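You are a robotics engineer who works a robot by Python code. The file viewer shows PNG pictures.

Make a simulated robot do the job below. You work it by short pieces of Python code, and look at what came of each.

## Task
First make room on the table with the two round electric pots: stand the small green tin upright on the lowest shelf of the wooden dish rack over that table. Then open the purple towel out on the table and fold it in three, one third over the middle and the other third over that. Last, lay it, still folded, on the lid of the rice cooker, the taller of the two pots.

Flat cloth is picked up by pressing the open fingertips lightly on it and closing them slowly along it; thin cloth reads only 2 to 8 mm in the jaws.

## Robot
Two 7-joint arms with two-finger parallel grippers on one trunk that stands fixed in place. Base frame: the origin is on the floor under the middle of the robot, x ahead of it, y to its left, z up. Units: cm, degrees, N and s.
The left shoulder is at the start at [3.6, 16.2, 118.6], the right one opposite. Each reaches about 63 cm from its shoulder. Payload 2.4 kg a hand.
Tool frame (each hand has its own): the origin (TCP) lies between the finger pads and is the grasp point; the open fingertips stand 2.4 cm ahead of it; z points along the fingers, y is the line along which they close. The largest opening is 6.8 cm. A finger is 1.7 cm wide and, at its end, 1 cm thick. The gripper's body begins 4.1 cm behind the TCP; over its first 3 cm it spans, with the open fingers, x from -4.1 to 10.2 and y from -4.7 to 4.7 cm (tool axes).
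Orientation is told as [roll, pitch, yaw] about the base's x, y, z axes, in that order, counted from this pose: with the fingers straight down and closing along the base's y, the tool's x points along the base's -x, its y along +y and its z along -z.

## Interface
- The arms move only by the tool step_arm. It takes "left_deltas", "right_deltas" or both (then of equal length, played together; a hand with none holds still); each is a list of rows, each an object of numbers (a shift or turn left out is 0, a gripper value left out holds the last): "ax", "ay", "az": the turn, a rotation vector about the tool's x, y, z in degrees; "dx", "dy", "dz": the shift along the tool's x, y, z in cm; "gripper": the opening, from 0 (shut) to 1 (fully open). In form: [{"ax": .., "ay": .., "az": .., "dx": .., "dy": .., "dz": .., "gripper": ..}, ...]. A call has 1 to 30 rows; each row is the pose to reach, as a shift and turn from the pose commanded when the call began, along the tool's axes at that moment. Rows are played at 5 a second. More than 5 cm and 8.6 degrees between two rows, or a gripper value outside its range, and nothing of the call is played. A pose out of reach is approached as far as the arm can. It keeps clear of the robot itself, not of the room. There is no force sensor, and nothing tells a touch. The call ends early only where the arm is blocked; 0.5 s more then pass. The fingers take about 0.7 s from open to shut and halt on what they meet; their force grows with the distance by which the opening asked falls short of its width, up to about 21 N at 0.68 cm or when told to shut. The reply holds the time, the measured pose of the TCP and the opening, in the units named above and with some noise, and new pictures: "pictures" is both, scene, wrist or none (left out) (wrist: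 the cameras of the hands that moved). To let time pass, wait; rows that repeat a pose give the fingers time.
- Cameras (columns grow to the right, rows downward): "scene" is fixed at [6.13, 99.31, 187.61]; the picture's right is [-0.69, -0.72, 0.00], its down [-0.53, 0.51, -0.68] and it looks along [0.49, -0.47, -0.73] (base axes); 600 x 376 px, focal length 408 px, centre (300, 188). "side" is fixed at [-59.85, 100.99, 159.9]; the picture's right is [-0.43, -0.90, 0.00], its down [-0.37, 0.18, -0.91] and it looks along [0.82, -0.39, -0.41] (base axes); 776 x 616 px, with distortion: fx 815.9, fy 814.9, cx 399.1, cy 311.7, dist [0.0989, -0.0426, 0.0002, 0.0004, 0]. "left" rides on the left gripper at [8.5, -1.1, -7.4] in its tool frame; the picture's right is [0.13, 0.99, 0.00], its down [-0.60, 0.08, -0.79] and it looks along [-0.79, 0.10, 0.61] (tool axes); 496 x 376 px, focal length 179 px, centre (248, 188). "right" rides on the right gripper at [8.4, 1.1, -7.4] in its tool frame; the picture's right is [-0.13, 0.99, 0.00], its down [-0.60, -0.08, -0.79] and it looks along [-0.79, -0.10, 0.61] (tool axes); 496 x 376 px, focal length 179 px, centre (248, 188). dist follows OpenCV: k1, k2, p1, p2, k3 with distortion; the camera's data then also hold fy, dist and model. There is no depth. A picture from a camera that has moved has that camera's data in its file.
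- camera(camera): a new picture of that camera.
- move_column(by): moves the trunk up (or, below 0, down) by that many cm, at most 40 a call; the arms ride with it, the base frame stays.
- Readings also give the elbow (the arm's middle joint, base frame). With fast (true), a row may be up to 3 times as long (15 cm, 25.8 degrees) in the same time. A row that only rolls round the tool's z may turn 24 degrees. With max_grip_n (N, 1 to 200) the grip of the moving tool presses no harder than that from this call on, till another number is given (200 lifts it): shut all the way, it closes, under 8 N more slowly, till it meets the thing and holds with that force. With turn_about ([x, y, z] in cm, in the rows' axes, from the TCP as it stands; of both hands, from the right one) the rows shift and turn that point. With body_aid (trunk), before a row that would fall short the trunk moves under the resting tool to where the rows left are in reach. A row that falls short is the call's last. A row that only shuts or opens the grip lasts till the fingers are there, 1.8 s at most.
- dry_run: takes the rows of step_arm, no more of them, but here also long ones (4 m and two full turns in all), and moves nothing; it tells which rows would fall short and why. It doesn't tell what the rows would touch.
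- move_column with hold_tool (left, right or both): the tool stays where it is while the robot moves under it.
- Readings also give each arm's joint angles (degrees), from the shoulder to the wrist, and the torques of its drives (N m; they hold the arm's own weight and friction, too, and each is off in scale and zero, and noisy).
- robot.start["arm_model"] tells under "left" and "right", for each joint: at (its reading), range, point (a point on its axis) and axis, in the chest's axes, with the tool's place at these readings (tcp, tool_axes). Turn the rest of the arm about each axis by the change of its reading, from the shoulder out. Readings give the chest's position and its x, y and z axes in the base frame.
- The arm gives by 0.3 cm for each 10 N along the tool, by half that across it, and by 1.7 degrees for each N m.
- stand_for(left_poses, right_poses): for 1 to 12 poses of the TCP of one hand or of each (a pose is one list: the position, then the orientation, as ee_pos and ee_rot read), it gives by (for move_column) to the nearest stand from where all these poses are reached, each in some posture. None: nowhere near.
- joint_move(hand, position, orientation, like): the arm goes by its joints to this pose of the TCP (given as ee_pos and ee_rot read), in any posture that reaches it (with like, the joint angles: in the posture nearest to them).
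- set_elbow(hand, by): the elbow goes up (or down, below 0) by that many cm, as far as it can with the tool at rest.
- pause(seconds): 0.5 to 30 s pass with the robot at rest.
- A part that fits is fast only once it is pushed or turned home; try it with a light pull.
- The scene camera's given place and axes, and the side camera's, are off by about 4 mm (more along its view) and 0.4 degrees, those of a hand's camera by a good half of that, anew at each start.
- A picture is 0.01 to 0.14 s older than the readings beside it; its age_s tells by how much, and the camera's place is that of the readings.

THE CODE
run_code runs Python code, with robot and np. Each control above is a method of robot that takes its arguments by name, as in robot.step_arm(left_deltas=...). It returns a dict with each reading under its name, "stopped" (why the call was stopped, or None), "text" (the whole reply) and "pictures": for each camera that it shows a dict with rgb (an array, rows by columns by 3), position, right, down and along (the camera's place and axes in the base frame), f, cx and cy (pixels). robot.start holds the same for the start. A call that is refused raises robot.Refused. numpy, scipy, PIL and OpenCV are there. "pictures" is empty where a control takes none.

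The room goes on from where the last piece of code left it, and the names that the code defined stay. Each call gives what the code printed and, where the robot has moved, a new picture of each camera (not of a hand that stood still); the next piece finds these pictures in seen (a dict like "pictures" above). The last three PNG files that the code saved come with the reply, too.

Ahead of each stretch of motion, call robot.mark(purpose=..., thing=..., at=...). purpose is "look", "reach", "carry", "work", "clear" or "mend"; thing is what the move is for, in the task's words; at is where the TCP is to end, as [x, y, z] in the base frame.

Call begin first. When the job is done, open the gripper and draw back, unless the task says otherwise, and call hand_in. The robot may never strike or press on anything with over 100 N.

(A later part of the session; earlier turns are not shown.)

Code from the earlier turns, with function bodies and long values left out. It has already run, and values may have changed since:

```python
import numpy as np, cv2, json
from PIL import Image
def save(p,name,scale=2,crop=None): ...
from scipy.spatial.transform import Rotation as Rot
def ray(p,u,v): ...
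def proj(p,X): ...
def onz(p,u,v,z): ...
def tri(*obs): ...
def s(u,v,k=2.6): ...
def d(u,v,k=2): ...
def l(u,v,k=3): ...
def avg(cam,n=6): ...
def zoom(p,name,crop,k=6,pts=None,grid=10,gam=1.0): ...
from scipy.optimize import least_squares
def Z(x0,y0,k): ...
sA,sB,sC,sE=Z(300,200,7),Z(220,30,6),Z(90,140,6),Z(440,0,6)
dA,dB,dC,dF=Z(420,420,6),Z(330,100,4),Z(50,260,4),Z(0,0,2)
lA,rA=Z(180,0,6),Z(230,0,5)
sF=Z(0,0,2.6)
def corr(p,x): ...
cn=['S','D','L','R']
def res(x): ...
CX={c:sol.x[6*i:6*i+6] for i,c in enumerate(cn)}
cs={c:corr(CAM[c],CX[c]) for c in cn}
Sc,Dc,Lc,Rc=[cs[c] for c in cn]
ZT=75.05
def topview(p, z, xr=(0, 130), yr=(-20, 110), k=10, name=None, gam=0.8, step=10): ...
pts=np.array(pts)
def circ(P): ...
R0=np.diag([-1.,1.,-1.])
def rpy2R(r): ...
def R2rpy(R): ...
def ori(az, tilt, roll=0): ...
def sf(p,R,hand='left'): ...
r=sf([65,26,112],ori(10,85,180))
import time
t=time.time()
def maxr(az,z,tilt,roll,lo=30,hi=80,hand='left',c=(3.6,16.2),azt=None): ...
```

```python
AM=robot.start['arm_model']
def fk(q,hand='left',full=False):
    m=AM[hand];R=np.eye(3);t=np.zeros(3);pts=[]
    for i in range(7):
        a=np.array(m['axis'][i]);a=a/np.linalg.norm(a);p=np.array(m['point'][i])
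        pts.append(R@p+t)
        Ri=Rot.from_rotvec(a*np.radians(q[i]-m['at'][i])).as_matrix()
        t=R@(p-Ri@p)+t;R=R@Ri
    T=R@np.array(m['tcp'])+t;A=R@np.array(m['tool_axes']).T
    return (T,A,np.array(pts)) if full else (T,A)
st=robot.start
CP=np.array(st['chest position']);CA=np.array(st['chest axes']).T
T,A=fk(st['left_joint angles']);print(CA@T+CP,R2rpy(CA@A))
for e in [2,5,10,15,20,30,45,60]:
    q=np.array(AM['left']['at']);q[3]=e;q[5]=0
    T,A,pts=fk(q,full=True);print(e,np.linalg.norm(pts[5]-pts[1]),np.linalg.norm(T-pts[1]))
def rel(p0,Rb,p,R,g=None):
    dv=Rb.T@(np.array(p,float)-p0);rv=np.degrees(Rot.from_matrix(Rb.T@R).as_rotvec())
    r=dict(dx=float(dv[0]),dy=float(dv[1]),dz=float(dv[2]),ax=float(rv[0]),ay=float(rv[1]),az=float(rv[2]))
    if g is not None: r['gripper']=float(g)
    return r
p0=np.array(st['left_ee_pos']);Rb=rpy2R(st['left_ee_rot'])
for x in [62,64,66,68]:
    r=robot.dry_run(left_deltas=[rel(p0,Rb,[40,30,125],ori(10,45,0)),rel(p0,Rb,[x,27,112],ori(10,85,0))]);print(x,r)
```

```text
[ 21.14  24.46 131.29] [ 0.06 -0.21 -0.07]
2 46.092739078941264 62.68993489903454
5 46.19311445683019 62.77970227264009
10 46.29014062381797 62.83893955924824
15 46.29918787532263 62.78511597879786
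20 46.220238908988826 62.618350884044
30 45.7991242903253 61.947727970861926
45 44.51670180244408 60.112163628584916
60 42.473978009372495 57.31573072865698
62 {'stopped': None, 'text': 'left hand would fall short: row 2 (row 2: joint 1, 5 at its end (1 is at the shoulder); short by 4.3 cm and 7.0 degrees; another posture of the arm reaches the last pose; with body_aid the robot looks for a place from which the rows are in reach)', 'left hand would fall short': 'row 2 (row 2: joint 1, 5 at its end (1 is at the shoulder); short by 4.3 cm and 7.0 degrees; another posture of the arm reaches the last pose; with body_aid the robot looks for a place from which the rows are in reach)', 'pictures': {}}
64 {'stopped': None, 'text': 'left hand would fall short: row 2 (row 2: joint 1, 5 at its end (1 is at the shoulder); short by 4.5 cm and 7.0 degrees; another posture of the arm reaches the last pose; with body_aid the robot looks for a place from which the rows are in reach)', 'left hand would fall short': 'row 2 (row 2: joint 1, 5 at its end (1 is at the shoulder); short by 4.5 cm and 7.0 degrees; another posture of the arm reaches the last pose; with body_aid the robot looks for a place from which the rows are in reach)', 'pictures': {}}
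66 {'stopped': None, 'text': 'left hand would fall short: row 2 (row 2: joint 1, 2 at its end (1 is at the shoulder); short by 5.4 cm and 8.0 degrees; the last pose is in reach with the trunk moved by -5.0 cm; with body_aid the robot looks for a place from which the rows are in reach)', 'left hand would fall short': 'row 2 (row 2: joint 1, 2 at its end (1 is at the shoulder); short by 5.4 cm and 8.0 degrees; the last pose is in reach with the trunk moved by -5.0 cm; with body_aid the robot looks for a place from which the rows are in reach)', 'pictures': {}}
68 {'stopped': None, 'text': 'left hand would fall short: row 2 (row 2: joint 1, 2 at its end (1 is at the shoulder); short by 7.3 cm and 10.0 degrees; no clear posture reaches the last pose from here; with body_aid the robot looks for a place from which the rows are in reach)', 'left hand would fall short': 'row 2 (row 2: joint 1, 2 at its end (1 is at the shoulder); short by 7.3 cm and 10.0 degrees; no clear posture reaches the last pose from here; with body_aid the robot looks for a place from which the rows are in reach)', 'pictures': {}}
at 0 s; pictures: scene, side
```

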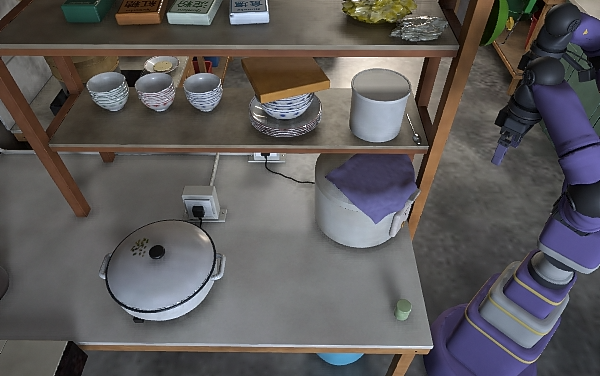

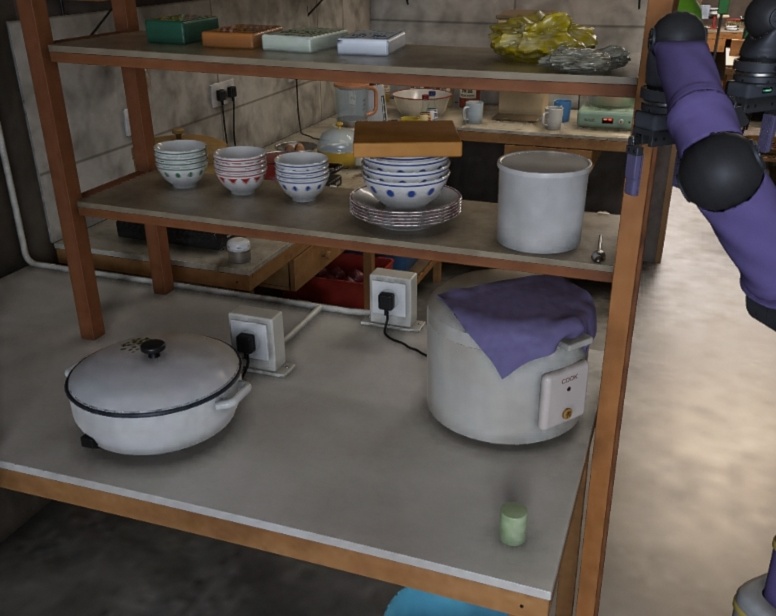

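```python
potS=[sB(*q) for q in [(776,570),(790,612),(830,648),(880,668),(950,675),(1010,663),(1060,635),(1082,600)]]
potD=[dB(*q) for q in [(668,556),(690,583),(750,605),(850,615),(940,605),(990,582),(1002,560)]]
for z in [107,107.5,108,108.5]:
    print(z,circ(np.array([onz(Sc,*q,z) for q in potS])),circ(np.array([onz(Dc,*q,z) for q in potD])))
rimS=[sB(*q) for q in [(787,315),(820,262),(930,228),(1060,250),(1146,345),(1100,408),(980,432),(850,400)]]
rimD=[dB(*q) for q in [(670,255),(720,217),(860,201),(1000,218),(1051,255),(1000,290),(860,303),(720,285)]]
for z in [123,124,125]:
    print(z,circ(np.array([onz(Sc,*q,z) for q in rimS])),circ(np.array([onz(Dc,*q,z) for q in rimD])))
# shelf front edge height from both cameras
for z in [107,107.5,108]:
    a=np.array([onz(Sc,*sB(1252,695),z),onz(Sc,*sB(0,689),z),onz(Dc,*dB(1134,665),z),onz(Dc,*dB(0,533),z)])
    print(z,(a[:,0]-12.1-a[:,1]+42.95)*.7071)
def tw(p): p=np.array(p);return np.array([(p[...,0]-12.1+p[...,1]-42.95)*.70711,(p[...,0]-12.1-p[...,1]+42.95)*.70711]).T
def uw(u,w,z=ZT): return np.array([12.1+.70711*(u+w),42.95+.70711*(u-w),z])
def onw(p,u,v,w):
    o,dd=ray(p,u,v);n=np.array([.70711,-.70711,0]);return o+dd*((uw(0,w)-o)@n)/(dd@n)
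for w in [46.2,46.7,47.2]:
    print(w,'board bottom',onw(Sc,*sB(700,712),w),onw(Dc,*dB(600,630),w),'rail bottom',onw(Sc,*sB(700,740),w),onw(Dc,*dB(600,667),w))
# tin
tS=[sA(*q) for q in [(679,735),(724,692),(782,745),(737,784)]];tD=[dA(*q) for q in [(483,535),(555,491),(646,547),(570,590)]]
print(circ(np.array([onz(Sc,*q,80.4) for q in tS])),circ(np.array([onz(Dc,*q,80.4) for q in tD])))
print(onz(Dc,*dA(560,757),ZT),onz(Sc,*sA(712,843),ZT))
# cooker overlay
CC=np.array([57.3,22.5])
th=np.linspace(0,2*np.pi,90)
def ring(r,z,c=CC): return np.c_[c[0]+r*np.cos(th),c[1]+r*np.sin(th),np.full(len(th),z)]
pts=np.vstack([ring(15,76.3),ring(15.2,94),ring(15.2,96.5),ring(10,99.5)])
zoom(Sc,'a.png',(300,130,450,260),7,pts=pts,gam=.7)
zoom(Dc,'b.png',(410,250,630,460),5,pts=pts,gam=.7)
```

```text
107 (array([61.86, 13.6 ]), np.float64(7.8796281930083625)) (array([63.21, 13.16]), np.float64(7.9044563792628955))
107.5 (array([61.51, 14.13]), np.float64(7.8309615725130515)) (array([62.05, 13.99]), np.float64(7.829890553760777))
108 (array([61.16, 14.66]), np.float64(7.782294952017893)) (array([60.89, 14.82]), np.float64(7.755324728258583))
108.5 (array([60.81, 15.2 ]), np.float64(7.733628331523653)) (array([59.73, 15.65]), np.float64(7.680758902756545))
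123 (array([61.11, 14.91]), np.float64(8.370189447837351)) (array([59.72, 15.37]), np.float64(8.784120785346857))
124 (array([60.26, 16.21]), np.float64(8.241328410137081)) (array([56.48, 17.68]), np.float64(8.546732717525293))
125 (array([59.4 , 17.52]), np.float64(8.112467372436113)) (array([53.25, 20.  ]), np.float64(8.309344649704085))
107 [46.78 46.5  47.55 47.  ]
107.5 [46.22 45.94 46.24 45.69]
108 [45.65 45.37 44.92 44.38]
46.2 board bottom [ 63.54  29.05 106.11] [ 61.41  26.92 106.13] rail bottom [ 63.45  28.97 104.23] [ 61.35  26.86 104.31]
46.7 board bottom [ 63.85  28.66 105.66] [ 61.85  26.65 105.94] rail bottom [ 63.77  28.58 103.77] [ 61.79  26.6  104.11]
47.2 board bottom [ 64.17  28.27 105.21] [ 62.29  26.39 105.74] rail bottom [ 64.09  28.19 103.31] [ 62.23  26.33 103.91]
(array([23.9 , 41.75]), np.float64(2.021699677108805)) (array([23.89, 41.87]), np.float64(1.9963128174019316))
[22.3  42.69 75.05] [22.54 43.23 75.05]
at 0 s; pictures: a.png, b.png
```

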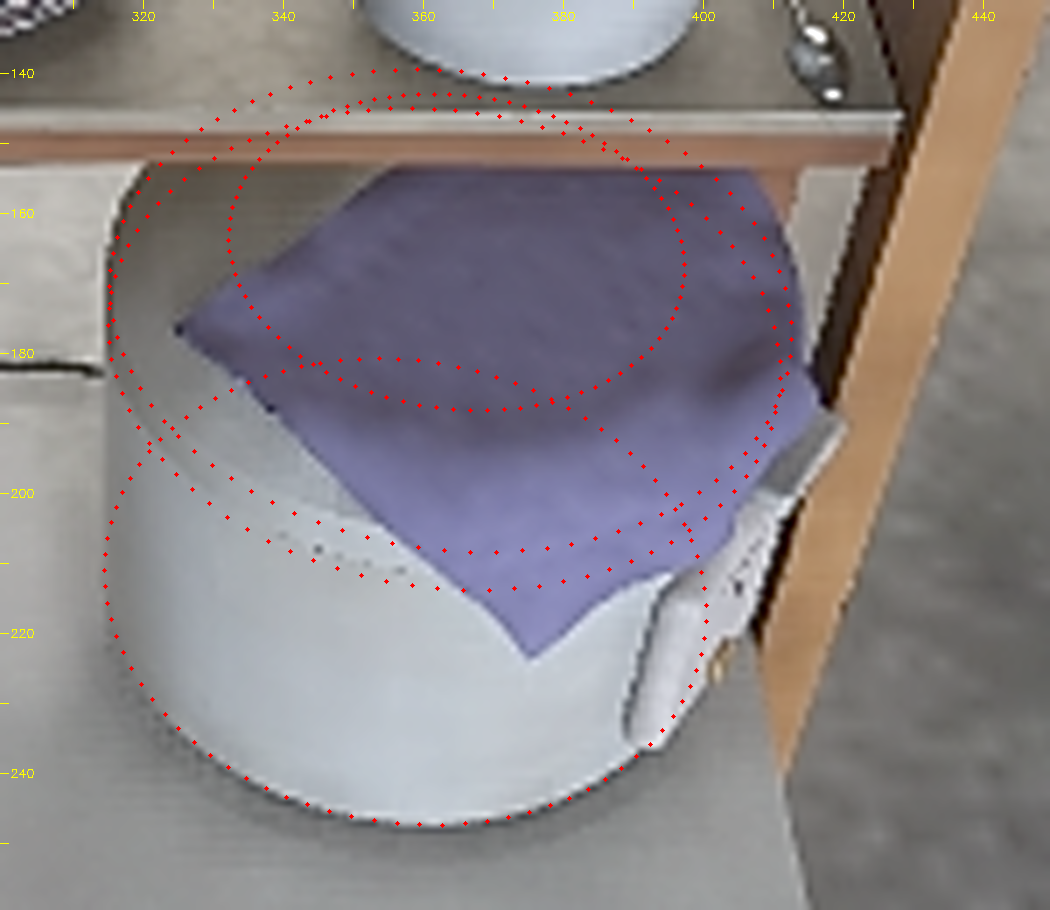

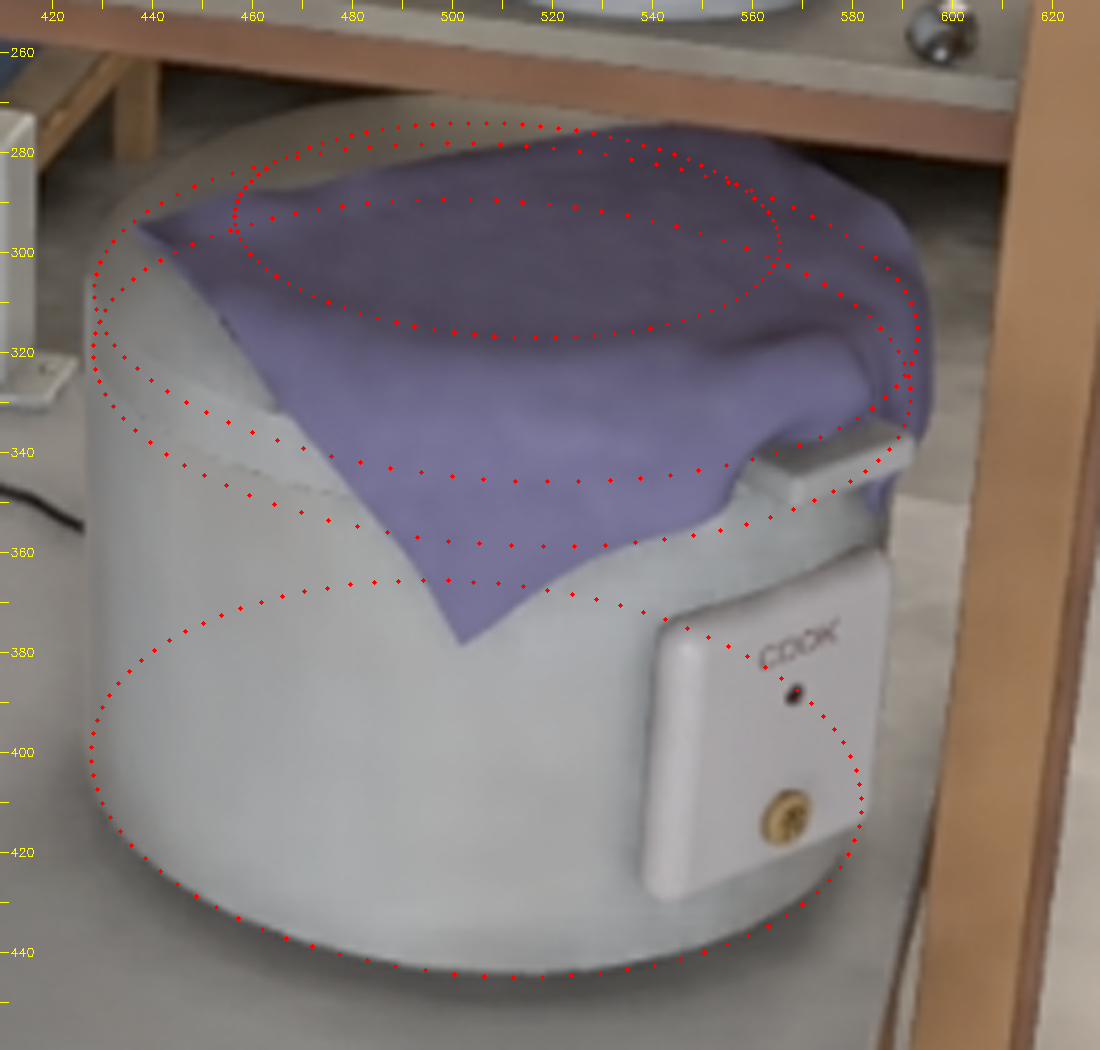

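```python
def chest_guess(by):
    dx=np.interp(by,[-40,-30,-20,-10,0],[7.5,5,3,1.4,0]);ang=3.8+dx*1.6
    return np.array([1.93+dx,.21,118.68+by]),Rot.from_euler('y',ang,degrees=True).as_matrix()
def fkw(q,ch,hand='left'):
    T,A,pts=fk(q,hand,True);return ch[1]@T+ch[0],ch[1]@A,pts@ch[1].T+ch[0]
def ik(p,R,ch,q0,hand='left',w=.002,qref=None,margin=1):
    rg=np.array(AM[hand]['range']);lo,hi=rg[:,0]+margin,rg[:,1]-margin
    qref=np.array(q0 if qref is None else qref,float)
    def f(q):
        T,A,_=fkw(q,ch,hand);return np.r_[T-p,15*Rot.from_matrix(A.T@R).as_rotvec(),w*(q-qref)]
    s_=least_squares(f,np.clip(q0,lo+1e-3,hi-1e-3),bounds=(lo,hi),max_nfev=60)
    r=f(s_.x);return s_.x,np.linalg.norm(r[:3]),np.degrees(np.linalg.norm(r[3:6])/15)
TIN=np.array([23.9,41.83])
ch=chest_guess(-8)
def hd(a): return np.array([np.cos(np.radians(a)),np.sin(np.radians(a)),0])
for az in [15,30,45]:
    R=ori(az,75,180);p=np.r_[TIN,78.9]-1.3*hd(az)
    for q0 in [[-30,20,0,100,0,0,0],[-30,45,0,100,0,0,0],[-40,60,20,100,0,0,0]]:
        q,e,a=ik(p,R,ch,q0);print(az,q.round(),round(e,2),round(a,1),'elbow',fkw(q,ch)[2][3].round(),'wrist',fkw(q,ch)[2][5].round())
for az in [0,5,10]:
    R=ori(az,75,180);p=np.array([66.3,28,111.4])-1.3*hd(az)
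    for q0 in [[80,10,0,30,0,0,0],[80,30,40,30,-40,0,0]]:
        q,e,a=ik(p,R,ch,q0);print(az,q.round(),round(e,2),round(a,1),'elbow',fkw(q,ch)[2][3].round(),'wrist',fkw(q,ch)[2][5].round())
```

```text
15 [-34.  15.  38.  96. -51.  21. -99.] 0.0 0.0 elbow [-8. 24. 92.] wrist [ 7. 37. 83.]
15 [ -35.   15.   38.   96.  -49.   20. -101.] 0.0 0.0 elbow [-8. 24. 92.] wrist [ 7. 37. 83.]
15 [-54.  64.  -3.  96. -90. -49. -19.] 0.0 0.0 elbow [ -3.  38. 103.] wrist [ 7. 37. 83.]
30 [-47.  40.  10. 104. -77. -35. -49.] 0.0 0.0 elbow [-8. 32. 98.] wrist [ 9. 33. 83.]
30 [-49.  51.   2. 104. -72. -46. -44.] 0.0 0.0 elbow [ -6.  35. 100.] wrist [ 9. 33. 83.]
30 [-49.  51.   2. 104. -73. -46. -44.] 0.0 0.0 elbow [ -6.  35. 100.] wrist [ 9. 33. 83.]
45 [-40.  37.   5. 108. -60. -51. -66.] 0.0 0.0 elbow [-7. 31. 95.] wrist [12. 30. 83.]
45 [-40.  48.  -5. 108. -56. -61. -59.] 0.0 0.0 elbow [-5. 34. 97.] wrist [12. 30. 83.]
45 [-40.  47.  -3. 108. -57. -60. -60.] 0.0 0.0 elbow [-5. 34. 97.] wrist [12. 30. 83.]
0 [100.  25. -82.  22. -89.  23.  -8.] 0.01 0.0 elbow [ 27.  24. 113.] wrist [ 49.  28. 116.]
0 [  93.   21.  -35.   23. -128.   32.  -14.] 0.0 0.0 elbow [ 28.  24. 112.] wrist [ 49.  28. 116.]
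5 [  98.   26.  -74.   29. -119.   26.   15.] 0.01 0.0 elbow [ 27.  25. 112.] wrist [ 49.  27. 116.]
5 [  90.   21.  -32.   29. -146.   34.    1.] 0.0 0.0 elbow [ 28.  23. 111.] wrist [ 49.  26. 116.]
10 [  96.   25.  -68.   31. -137.   31.   28.] 0.01 0.0 elbow [ 27.  24. 112.] wrist [ 49.  25. 116.]
10 [  89.   19.  -30.   31. -159.   36.   13.] 0.0 0.0 elbow [ 28.  23. 110.] wrist [ 49.  25. 116.]
at 0 s; pictures: none, as the robot has not moved
```

```python
RT=ori(6,75,180)
pg=np.r_[TIN,78.95]-1.3*hd(6)
ppre=pg-5*hd(6)+[0,0,5]
qs=np.array(st['left_joint angles'])
for q0 in [[-34,20,35,96,-30,30,-110],[-40,35,25,96,0,30,-130],[-45,45,20,96,30,30,-150]]:
    q,e,a=ik(ppre,RT,ch,q0);print(q.round(),e,a,fkw(q,ch)[2][3].round())
    qg,e,a=ik(pg,RT,ch,q);print(qg.round(),e,a,fkw(qg,ch)[2][3].round())
q,e,a=ik(ppre,RT,ch,[-34,20,35,96,-30,30,-110])
for t in np.linspace(0,1,9):
    T,A,pts=fkw(qs+(q-qs)*t,ch);print(round(t,2),T.round(),A[:,2],pts[3].round(),pts[5].round())
from scipy.interpolate import CubicSpline, PchipInterpolator
way=np.array([pg,pg+[1,0,5],[33,40,97],[44,35,110],[55,29,115],[63,27.7,114],[65,27.9,111.4]])
sp=PchipInterpolator(np.arange(len(way)),way)
qq,_,_=ik(pg,RT,ch,q)
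for t in np.arange(0,6.01,.25):
    qq,e,a=ik(sp(t),RT,ch,qq)
    if t%.5==0: print(sp(t).round(),qq.round(),round(e,2),fkw(qq,ch)[2][3].round())
```

```text
[ -54.   20.   44.  104.  -32.   29. -107.] 0.00031898552807809637 0.001614893855146815 [-13.  26.  98.]
[ -38.   24.   35.   90.  -35.   28. -111.] 0.00041801478568163984 0.0013757701910917918 [-8. 27. 94.]
[ -62.   28.   38.  104.   -2.   26. -131.] 0.00039809019864201525 0.0016426323253627393 [-13.  29. 101.]
[ -44.   32.   27.   90.   -5.   25. -134.] 0.0004711110349554291 0.0014319151738886836 [-9. 30. 96.]
[ -65.   32.   36.  104.   12.   26. -143.] 0.001527840411132509 0.006786825551159117 [-13.  30. 102.]
[ -46.   36.   24.   90.    9.   25. -144.] 0.0005087139440840119 0.001539277037576758 [-8. 31. 97.]
0.0 [ 23.  24. 123.] [-0.03  0.   -1.  ] [  5.  32. 128.] [ 23.  24. 139.]
0.12 [ 26.  25. 118.] [-0.   -0.33 -0.94] [  8.  36. 124.] [ 26.  30. 134.]
0.25 [ 29.  25. 114.] [ 0.05 -0.62 -0.78] [  8.  39. 118.] [ 28.  35. 127.]
0.38 [ 31.  26. 110.] [ 0.17 -0.81 -0.55] [  7.  40. 112.] [ 28.  39. 119.]
0.5 [ 32.  27. 105.] [ 0.36 -0.88 -0.32] [  5.  40. 106.] [ 26.  42. 111.]
0.62 [ 32.  30. 100.] [ 0.59 -0.79 -0.14] [  1.  38. 102.] [ 22.  43. 103.]
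0.75 [30. 34. 95.] [ 0.82 -0.57 -0.07] [-4. 35. 99.] [17. 44. 96.]
0.88 [25. 38. 89.] [ 0.96 -0.25 -0.12] [-9. 31. 97.] [ 9. 42. 91.]
1.0 [18. 41. 84.] [ 0.96  0.1  -0.26] [-13.  26.  98.] [ 2. 39. 88.]
[23. 42. 79.] [ -38.   24.   35.   90.  -35.   28. -111.] 0.0 [-8. 27. 94.]
[23. 42. 81.] [ -41.   26.   36.   95.  -35.   25. -108.] 0.0 [-9. 28. 95.]
[24. 42. 84.] [ -47.   30.   38.  103.  -33.   19. -103.] 0.0 [-10.  29.  97.]
[27. 41. 90.] [-57.  43.  42. 115. -28.   4. -94.] 0.0 [ -9.  34. 101.]
[33. 40. 97.] [ -65.   59.   55.  122.   10.  -12. -116.] 0.0 [ -5.  38. 106.]
[ 38.  38. 104.] [ -65.   73.   69.  122.   32.  -27. -125.] 0.0 [  1.  40. 108.]
[ 44.  35. 110.] [ -61.   90.   75.  115.   41.  -38. -125.] 0.0 [  7.  40. 111.]
[ 50.  32. 113.] [ -60.  107.   77.  102.   43.  -42. -122.] 0.0 [ 14.  38. 114.]
[ 55.  29. 115.] [ -62.  122.   77.   86.   46.  -40. -122.] 0.0 [ 19.  35. 116.]
[ 60.  28. 115.] [ -65.  134.   76.   67.   51.  -33. -127.] 0.0 [ 22.  32. 116.]
[ 63.  28. 114.] [ -65.  146.   66.   48.   67.  -23. -134.] 0.0 [ 25.  28. 117.]
[ 64.  28. 113.] [ -65.  146.   61.   48.   64.  -19. -128.] 1.18 [ 25.  28. 116.]
[ 65.  28. 111.] [ -65.  146.   56.   49.   58.  -16. -119.] 1.76 [ 25.  28. 116.]
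at 0 s; pictures: none, as the robot has not moved
```

```python
def show(r):
    print({k:r[k] for k in r if k not in('pictures','text')})
    global last; last=r
robot.mark(purpose='reach',thing='small green tin',at=[float(v) for v in pg])
r=robot.move_column(by=-8);show(r)
def chest(r): return np.array(r['chest position']),np.array(r['chest axes']).T
ch=chest(r)
```

```text
{'stopped': None, 'clock': 1.5, 'left_ee_pos': [21.54, 24.66, 123.22], 'left_ee_rot': [-0.1, 0.1, 0.0], 'left_gripper_width': 6.81, 'left_joint angles': [15.6, 134.9, 30.9, 95.7, -34.7, 115.5, -151.5], 'left_joint torques': [1.21, 4.31, 2.09, -2.47, -0.03, -0.12, 0.08], 'left_elbow': [3.47, 32.11, 128.56], 'right_ee_pos': [27.37, 3.6, 124.4], 'right_ee_rot': [0.0, 0.0, -0.1], 'right_gripper_width': 6.77, 'right_joint angles': [149.3, 1.0, -89.6, 58.9, -41.4, 115.3, -110.2], 'right_joint torques': [5.39, 2.24, 1.06, -1.03, -0.17, -0.07, 0.03], 'right_elbow': [19.06, -13.97, 129.87], 'trunk travel left (down, up)': [-32.0, 53.0], 'chest position': [2.94, 0.19, 110.65], 'chest axes': [[0.9944, -0.0002, -0.1056], [0.0, 1.0, -0.0018], [0.1056, 0.0018, 0.9944]]}
at 2 s; pictures: scene, right, left, side
```

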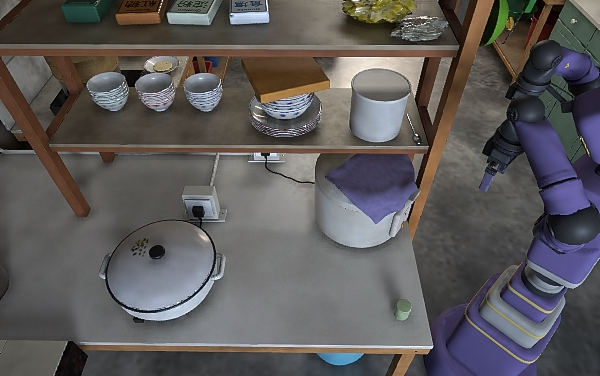

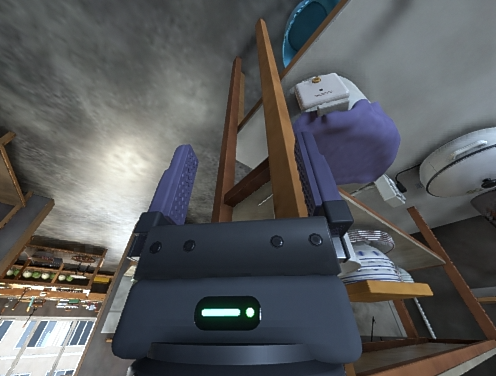

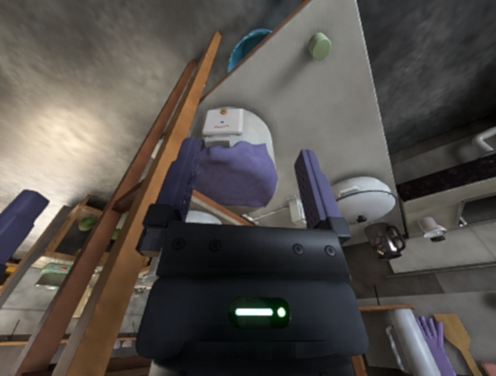

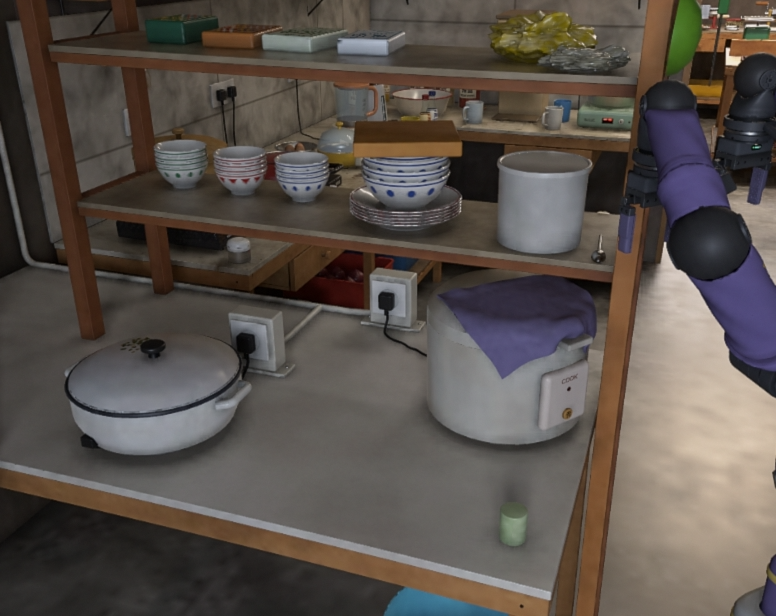

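```python
L8=corr(avg('left',4),CX['L']);R8=corr(avg('right',4),CX['R'])
ppre=pg-4.5*hd(6)+[0,0,5.5]
q,e,a=ik(ppre,RT,ch,[-45,18,42,100,-35,30,-105]);print(q.round(),e,a)
fl=lambda v:[float(x) for x in v]
r=robot.joint_move(hand='left',position=fl(ppre),orientation=fl(R2rpy(RT)),like=fl(q));show(r)
```

```text
[ -53.   20.   45.  106.  -36.   29. -103.] 0.00016391732930446135 0.0010258669097078419
{'stopped': None, 'clock': 5.5, 'left_ee_pos': [18.04, 41.28, 84.5], 'left_ee_rot': [0.6, 75.1, -173.3], 'left_gripper_width': 6.81, 'left_joint angles': [-53.0, 19.0, 45.6, 106.6, -36.4, 28.7, -101.9], 'left_joint torques': [-2.89, 2.69, 3.92, 3.31, 0.39, 0.21, 0.05], 'left_elbow': [-13.61, 25.7, 97.71], 'right_ee_pos': [27.52, 3.59, 124.43], 'right_ee_rot': [0.0, 0.0, -0.1], 'right_gripper_width': 6.77, 'right_joint angles': [149.2, 0.9, -89.7, 58.5, -41.6, 115.4, -110.6], 'right_joint torques': [5.6, 1.94, 1.31, -1.18, -0.05, 0.05, 0.03], 'right_elbow': [19.05, -13.88, 129.78], 'trunk travel left (down, up)': [-32.0, 53.0], 'chest position': [2.9, 0.23, 110.64], 'chest axes': [[0.9945, -0.0002, -0.105], [0.0, 1.0, -0.0021], [0.105, 0.0021, 0.9945]]}
at 6 s; pictures: scene, left, side
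```

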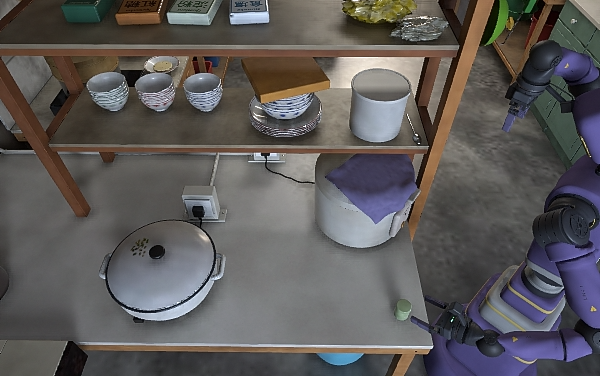

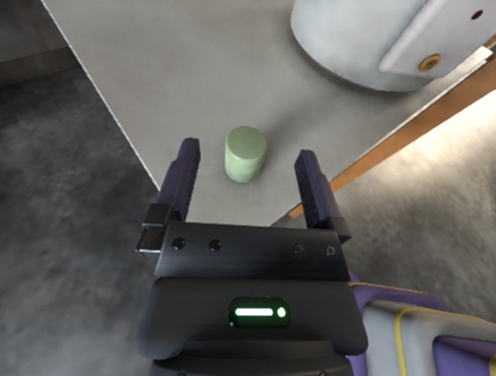

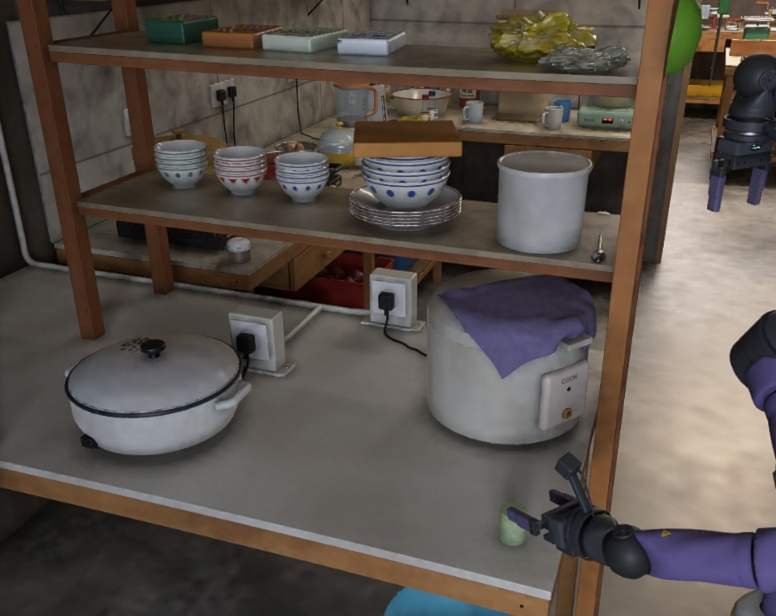

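```python
Lp=corr(avg('left',4),CX['L'])
zoom(Lp,'a.png',(190,100,320,210),9,pts=np.vstack([ring(2,80.4,TIN)[::3],ring(2,ZT,TIN)[::3]]))
D2=corr(avg('side',4),CX['D'])
zoom(D2,'b.png',(480,440,700,600),6,gam=.6,pts=np.array([last['left_ee_pos']]))
cmd={'left':[ppre.copy(),RT.copy()]}
def interp_rows(way,hand='left',vmax=4.0,wmax=7.0,start=None,smooth=True,ease=True):
    """way: list of (p,R,g or None); returns absolute poses along a smooth path"""
    p0,Rb=start if start is not None else cmd[hand]
    Ps=[np.array(p0,float)]+[np.array(w[0],float) for w in way];Rs=[Rb]+[w[1] for w in way]
    T=[0]
    for i in range(1,len(Ps)):
        v=way[i-1][3] if len(way[i-1])>3 else vmax
        an=np.degrees(Rot.from_matrix(Rs[i-1].T@Rs[i]).magnitude())
        T.append(T[-1]+max(np.linalg.norm(Ps[i]-Ps[i-1])/v,an/wmax,1e-3))
    T=np.array(T);n=int(np.ceil(T[-1]))
    ts=np.linspace(0,T[-1],n+1)[1:]
    if smooth and len(Ps)>2:
        from scipy.interpolate import CubicHermiteSpline
        Pa=np.array(Ps);dP=np.diff(Pa,axis=0)/np.diff(T)[:,None]
        dv=PchipInterpolator(T,Pa).derivative()(T);dv[0]=dP[0];dv[-1]=dP[-1]
        P=CubicHermiteSpline(T,Pa,dv)(ts)
    else: P=np.stack([np.interp(ts,T,np.array(Ps)[:,k]) for k in range(3)],1)
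    from scipy.spatial.transform import Slerp
    RR=Slerp(T,Rot.from_matrix(np.array(Rs)))(np.clip(ts,0,T[-1])).as_matrix()
    gi=[(T[i+1],w[2]) for i,w in enumerate(way) if len(w)>2 and w[2] is not None]
    if gi: gs=np.interp(ts,[g[0] for g in gi],[g[1] for g in gi])
    else: gs=[None]*n
    return [(P[i],RR[i],gs[i]) for i in range(n)]
def rows_of(poses,hand='left'):
    p0,Rb=cmd[hand];return [rel(p0,Rb,p,R,g) for p,R,g in poses]
def dry(poses,hand='left'):
    if len(poses)>30: poses=[poses[int(round(i))] for i in np.linspace(0,len(poses)-1,30)]
    return robot.dry_run(**{hand+'_deltas':rows_of(poses,hand)})['text']
def go(poses,hand='left',quiet=False,**kw):
    global last
    for i in range(0,len(poses),30):
        part=poses[i:i+30]
        r=robot.step_arm(**{hand+'_deltas':rows_of(part,hand)},**kw);last=r
        cmd[hand]=[np.array(part[-1][0],float),part[-1][1]]
        err=np.array(r[hand+'_ee_pos'])-cmd[hand][0]
        ea=np.degrees(Rot.from_matrix(rpy2R(r[hand+'_ee_rot']).T@cmd[hand][1]).magnitude())
        if not quiet: print('t',r['clock'],'pos',r[hand+'_ee_pos'],'err',err,round(ea,1),'w',r[hand+'_gripper_width'],'q',r[hand+'_joint angles'],'tau',r[hand+'_joint torques'],'elbow',r[hand+'_elbow'],'chest',r['chest position'],'stopped',r['stopped'])
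        if r['stopped'] or 'short' in r['text']: print(r['text']);return r
    return r
pplace=np.array([66.3,27.9,111.45])-1.3*hd(6)
carry=[(pg+[1,0,5],RT),([33,40,96],RT),([44,35,109],RT),([55,29.5,114.5],RT),(pplace+[-1.5,0,2.2],RT),(pplace,RT)]
print(dry(interp_rows([(pg,RT)]+carry)))
```

```text
every row is in reach
at 6 s; pictures: scene, side, a.png, b.png
```

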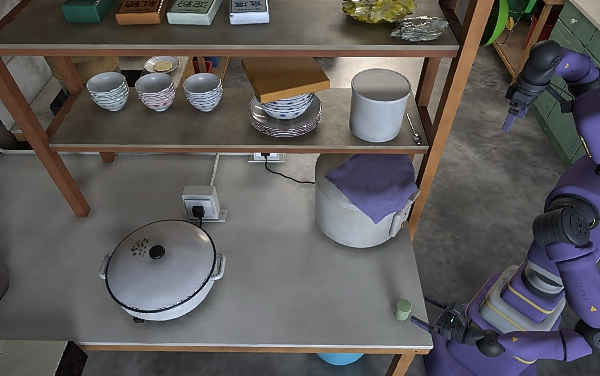

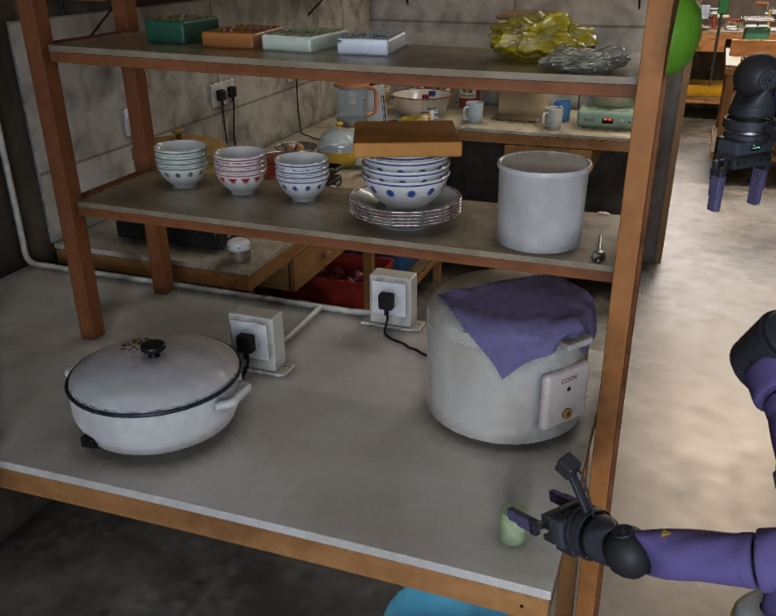

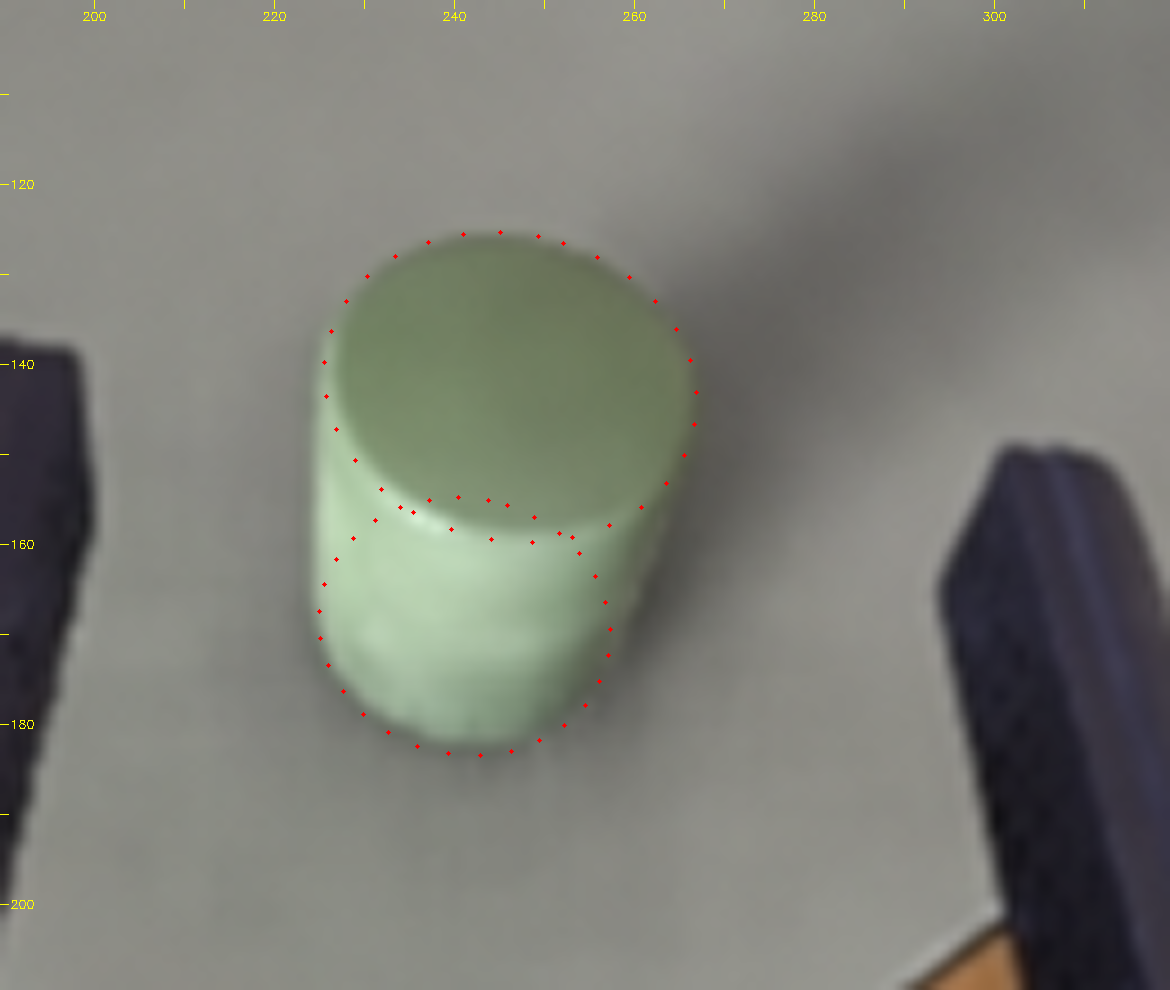

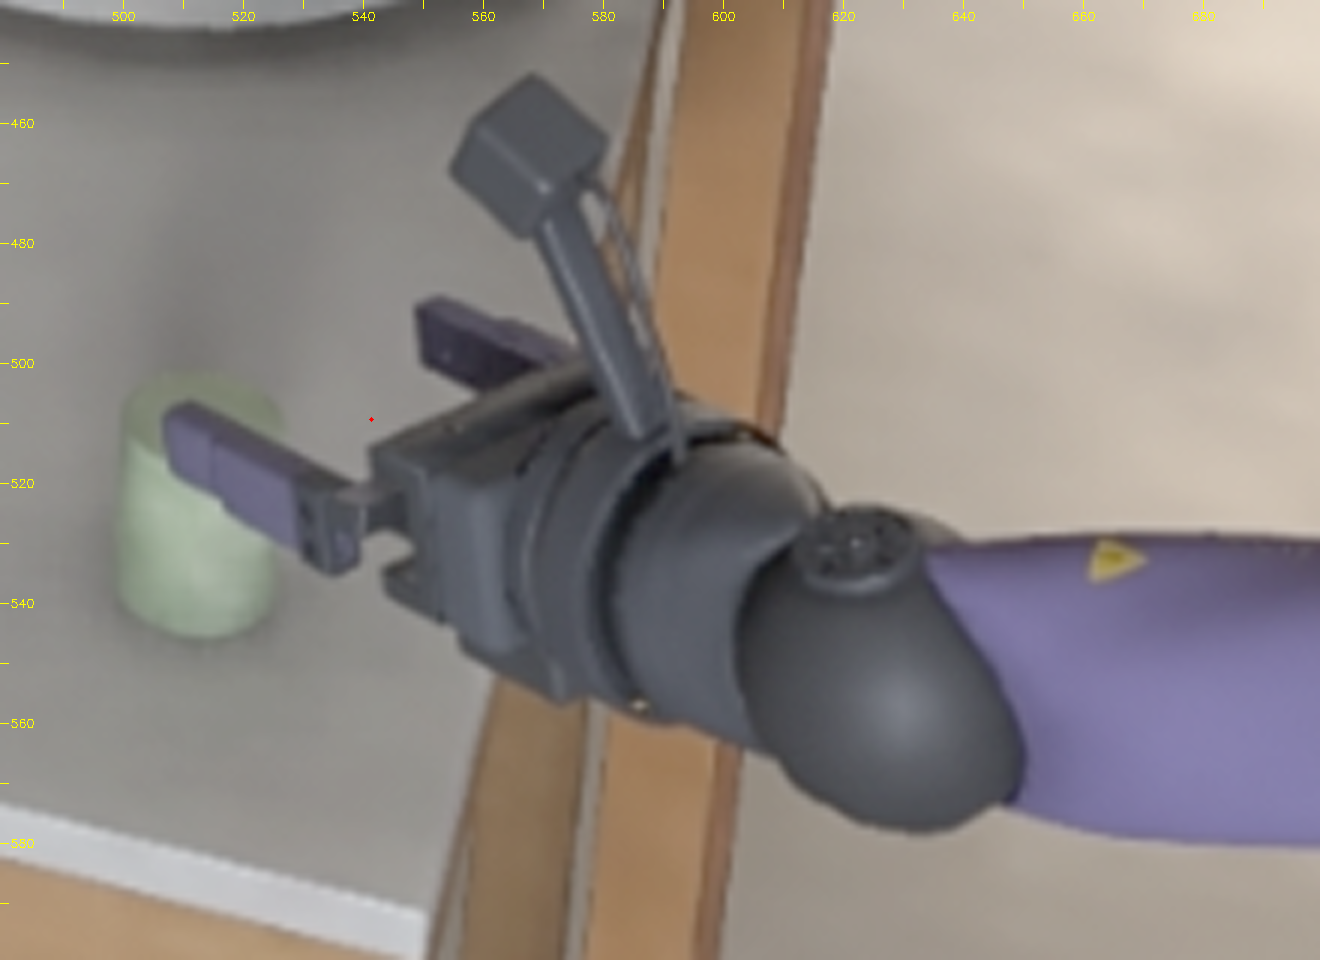

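```python
robot.mark(purpose='reach',thing='small green tin',at=fl(pg))
poses=interp_rows([(pg-1.5*hd(6)+[0,0,1.3],RT,1,2.2),(pg,RT,1,1.0)])
poses+=[(pg,RT,0)]
r=go(poses)
if 3.5<r['left_gripper_width']<4.3:
    robot.mark(purpose='carry',thing='small green tin',at=fl(pplace))
    pab=pplace+[-4,0.2,2.8]
    poses=interp_rows([(pg+[.7,0,4],RT,None,2.2),([33,40,96],RT),([44,35,109],RT),([54,30,114.3],RT),(pab,RT,None,3)])
    print(len(poses),dry(poses))
    r=go(poses)
```

```text
t 7.8 pos [22.61, 41.72, 79.02] err [0.   0.03 0.07] 0.3 w 4.1 q [-36.8, 22.4, 36.8, 90.9, -39.7, 29.2, -107.0] tau [-1.34, 5.05, 3.38, 3.37, 0.37, 0.21, 0.07] elbow [-8.53, 26.96, 93.14] chest [2.93, 0.23, 110.63] stopped None
16 every row is in reach
t 12.2 pos [61.16, 27.96, 114.14] err [ 0.15 -0.   -0.11] 0.1 w 4.1 q [-54.8, 140.6, 54.5, 62.7, 56.8, -24.2, -116.5] tau [8.39, 2.11, 4.12, -2.85, -0.23, 0.59, 0.0] elbow [22.93, 29.41, 118.77] chest [3.09, 0.16, 110.54] stopped None
at 12 s; pictures: scene, left, side
```

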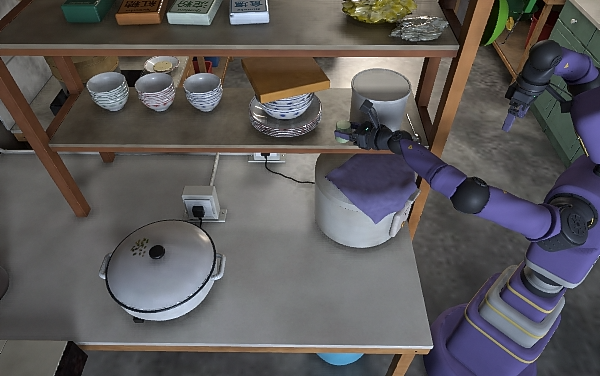

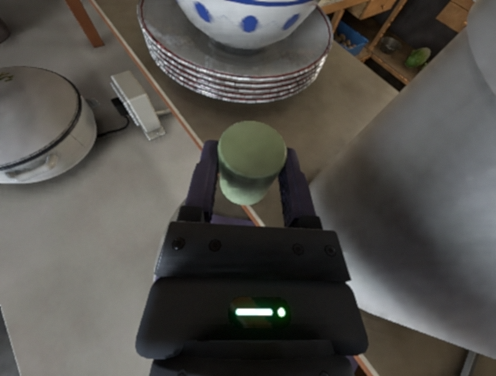

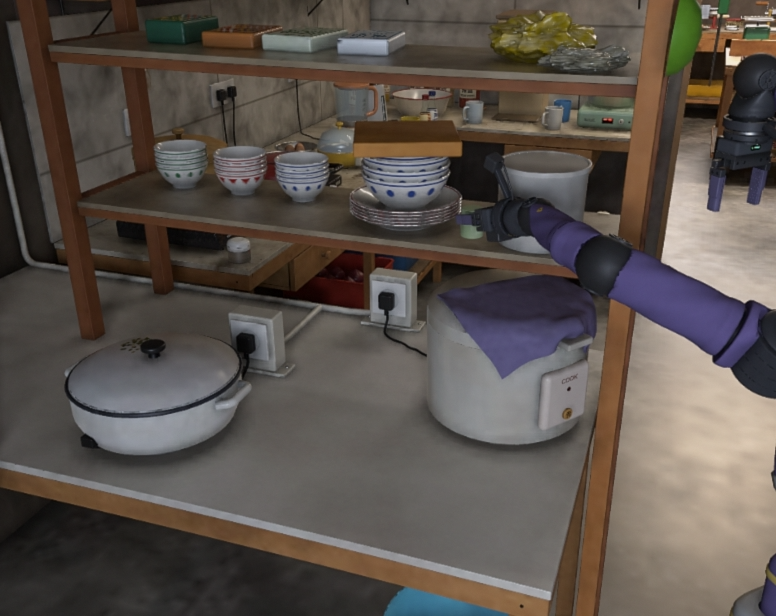

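```python
Lp=corr(avg('left',4),CX['L'])
ZS=107.55
edge=np.array([uw(u,46.05,ZS) for u in np.arange(0,60,1.)])
tinc=np.array(last['left_ee_pos'])+1.3*hd(6)
pts=np.vstack([edge,ring(7.8,ZS+.3,(61.3,14.45)),ring(2,ZS,(66.3,27.9))[::3],ring(2,tinc[2]+1.4,tinc)[::3]])
zoom(Lp,'a.png',(60,0,496,376),3,pts=pts,gam=.7)
for dx in [0,.5,1]:
    print(dx,dry(interp_rows([(pplace+[dx-.5,0,1.5],RT,None,2),(pplace+[dx,0,0],RT,None,1)])))
print(tw([66.3,27.9]))
```

```text
0 left hand would fall short: row 2, 3, 4 (row 2: joint 1, 2 at its end (1 is at the shoulder); short by 1.0 cm and 0.0 degrees; another posture of the arm reaches the last pose; with body_aid the robot looks for a place from which the rows are in reach)
0.5 left hand would fall short: row 2, 3, 4 (row 2: joint 1, 2 at its end (1 is at the shoulder); short by 1.4 cm and 0.0 degrees; another posture of the arm reaches the last pose; with body_aid the robot looks for a place from which the rows are in reach)
1 left hand would fall short: row 2, 3, 4 (row 2: joint 1, 2 at its end (1 is at the shoulder); short by 1.8 cm and 0.0 degrees; no clear posture reaches the last pose from here; with body_aid the robot looks for a place from which the rows are in reach)
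[27.68 48.97]
at 12 s; pictures: scene, side, a.png
```

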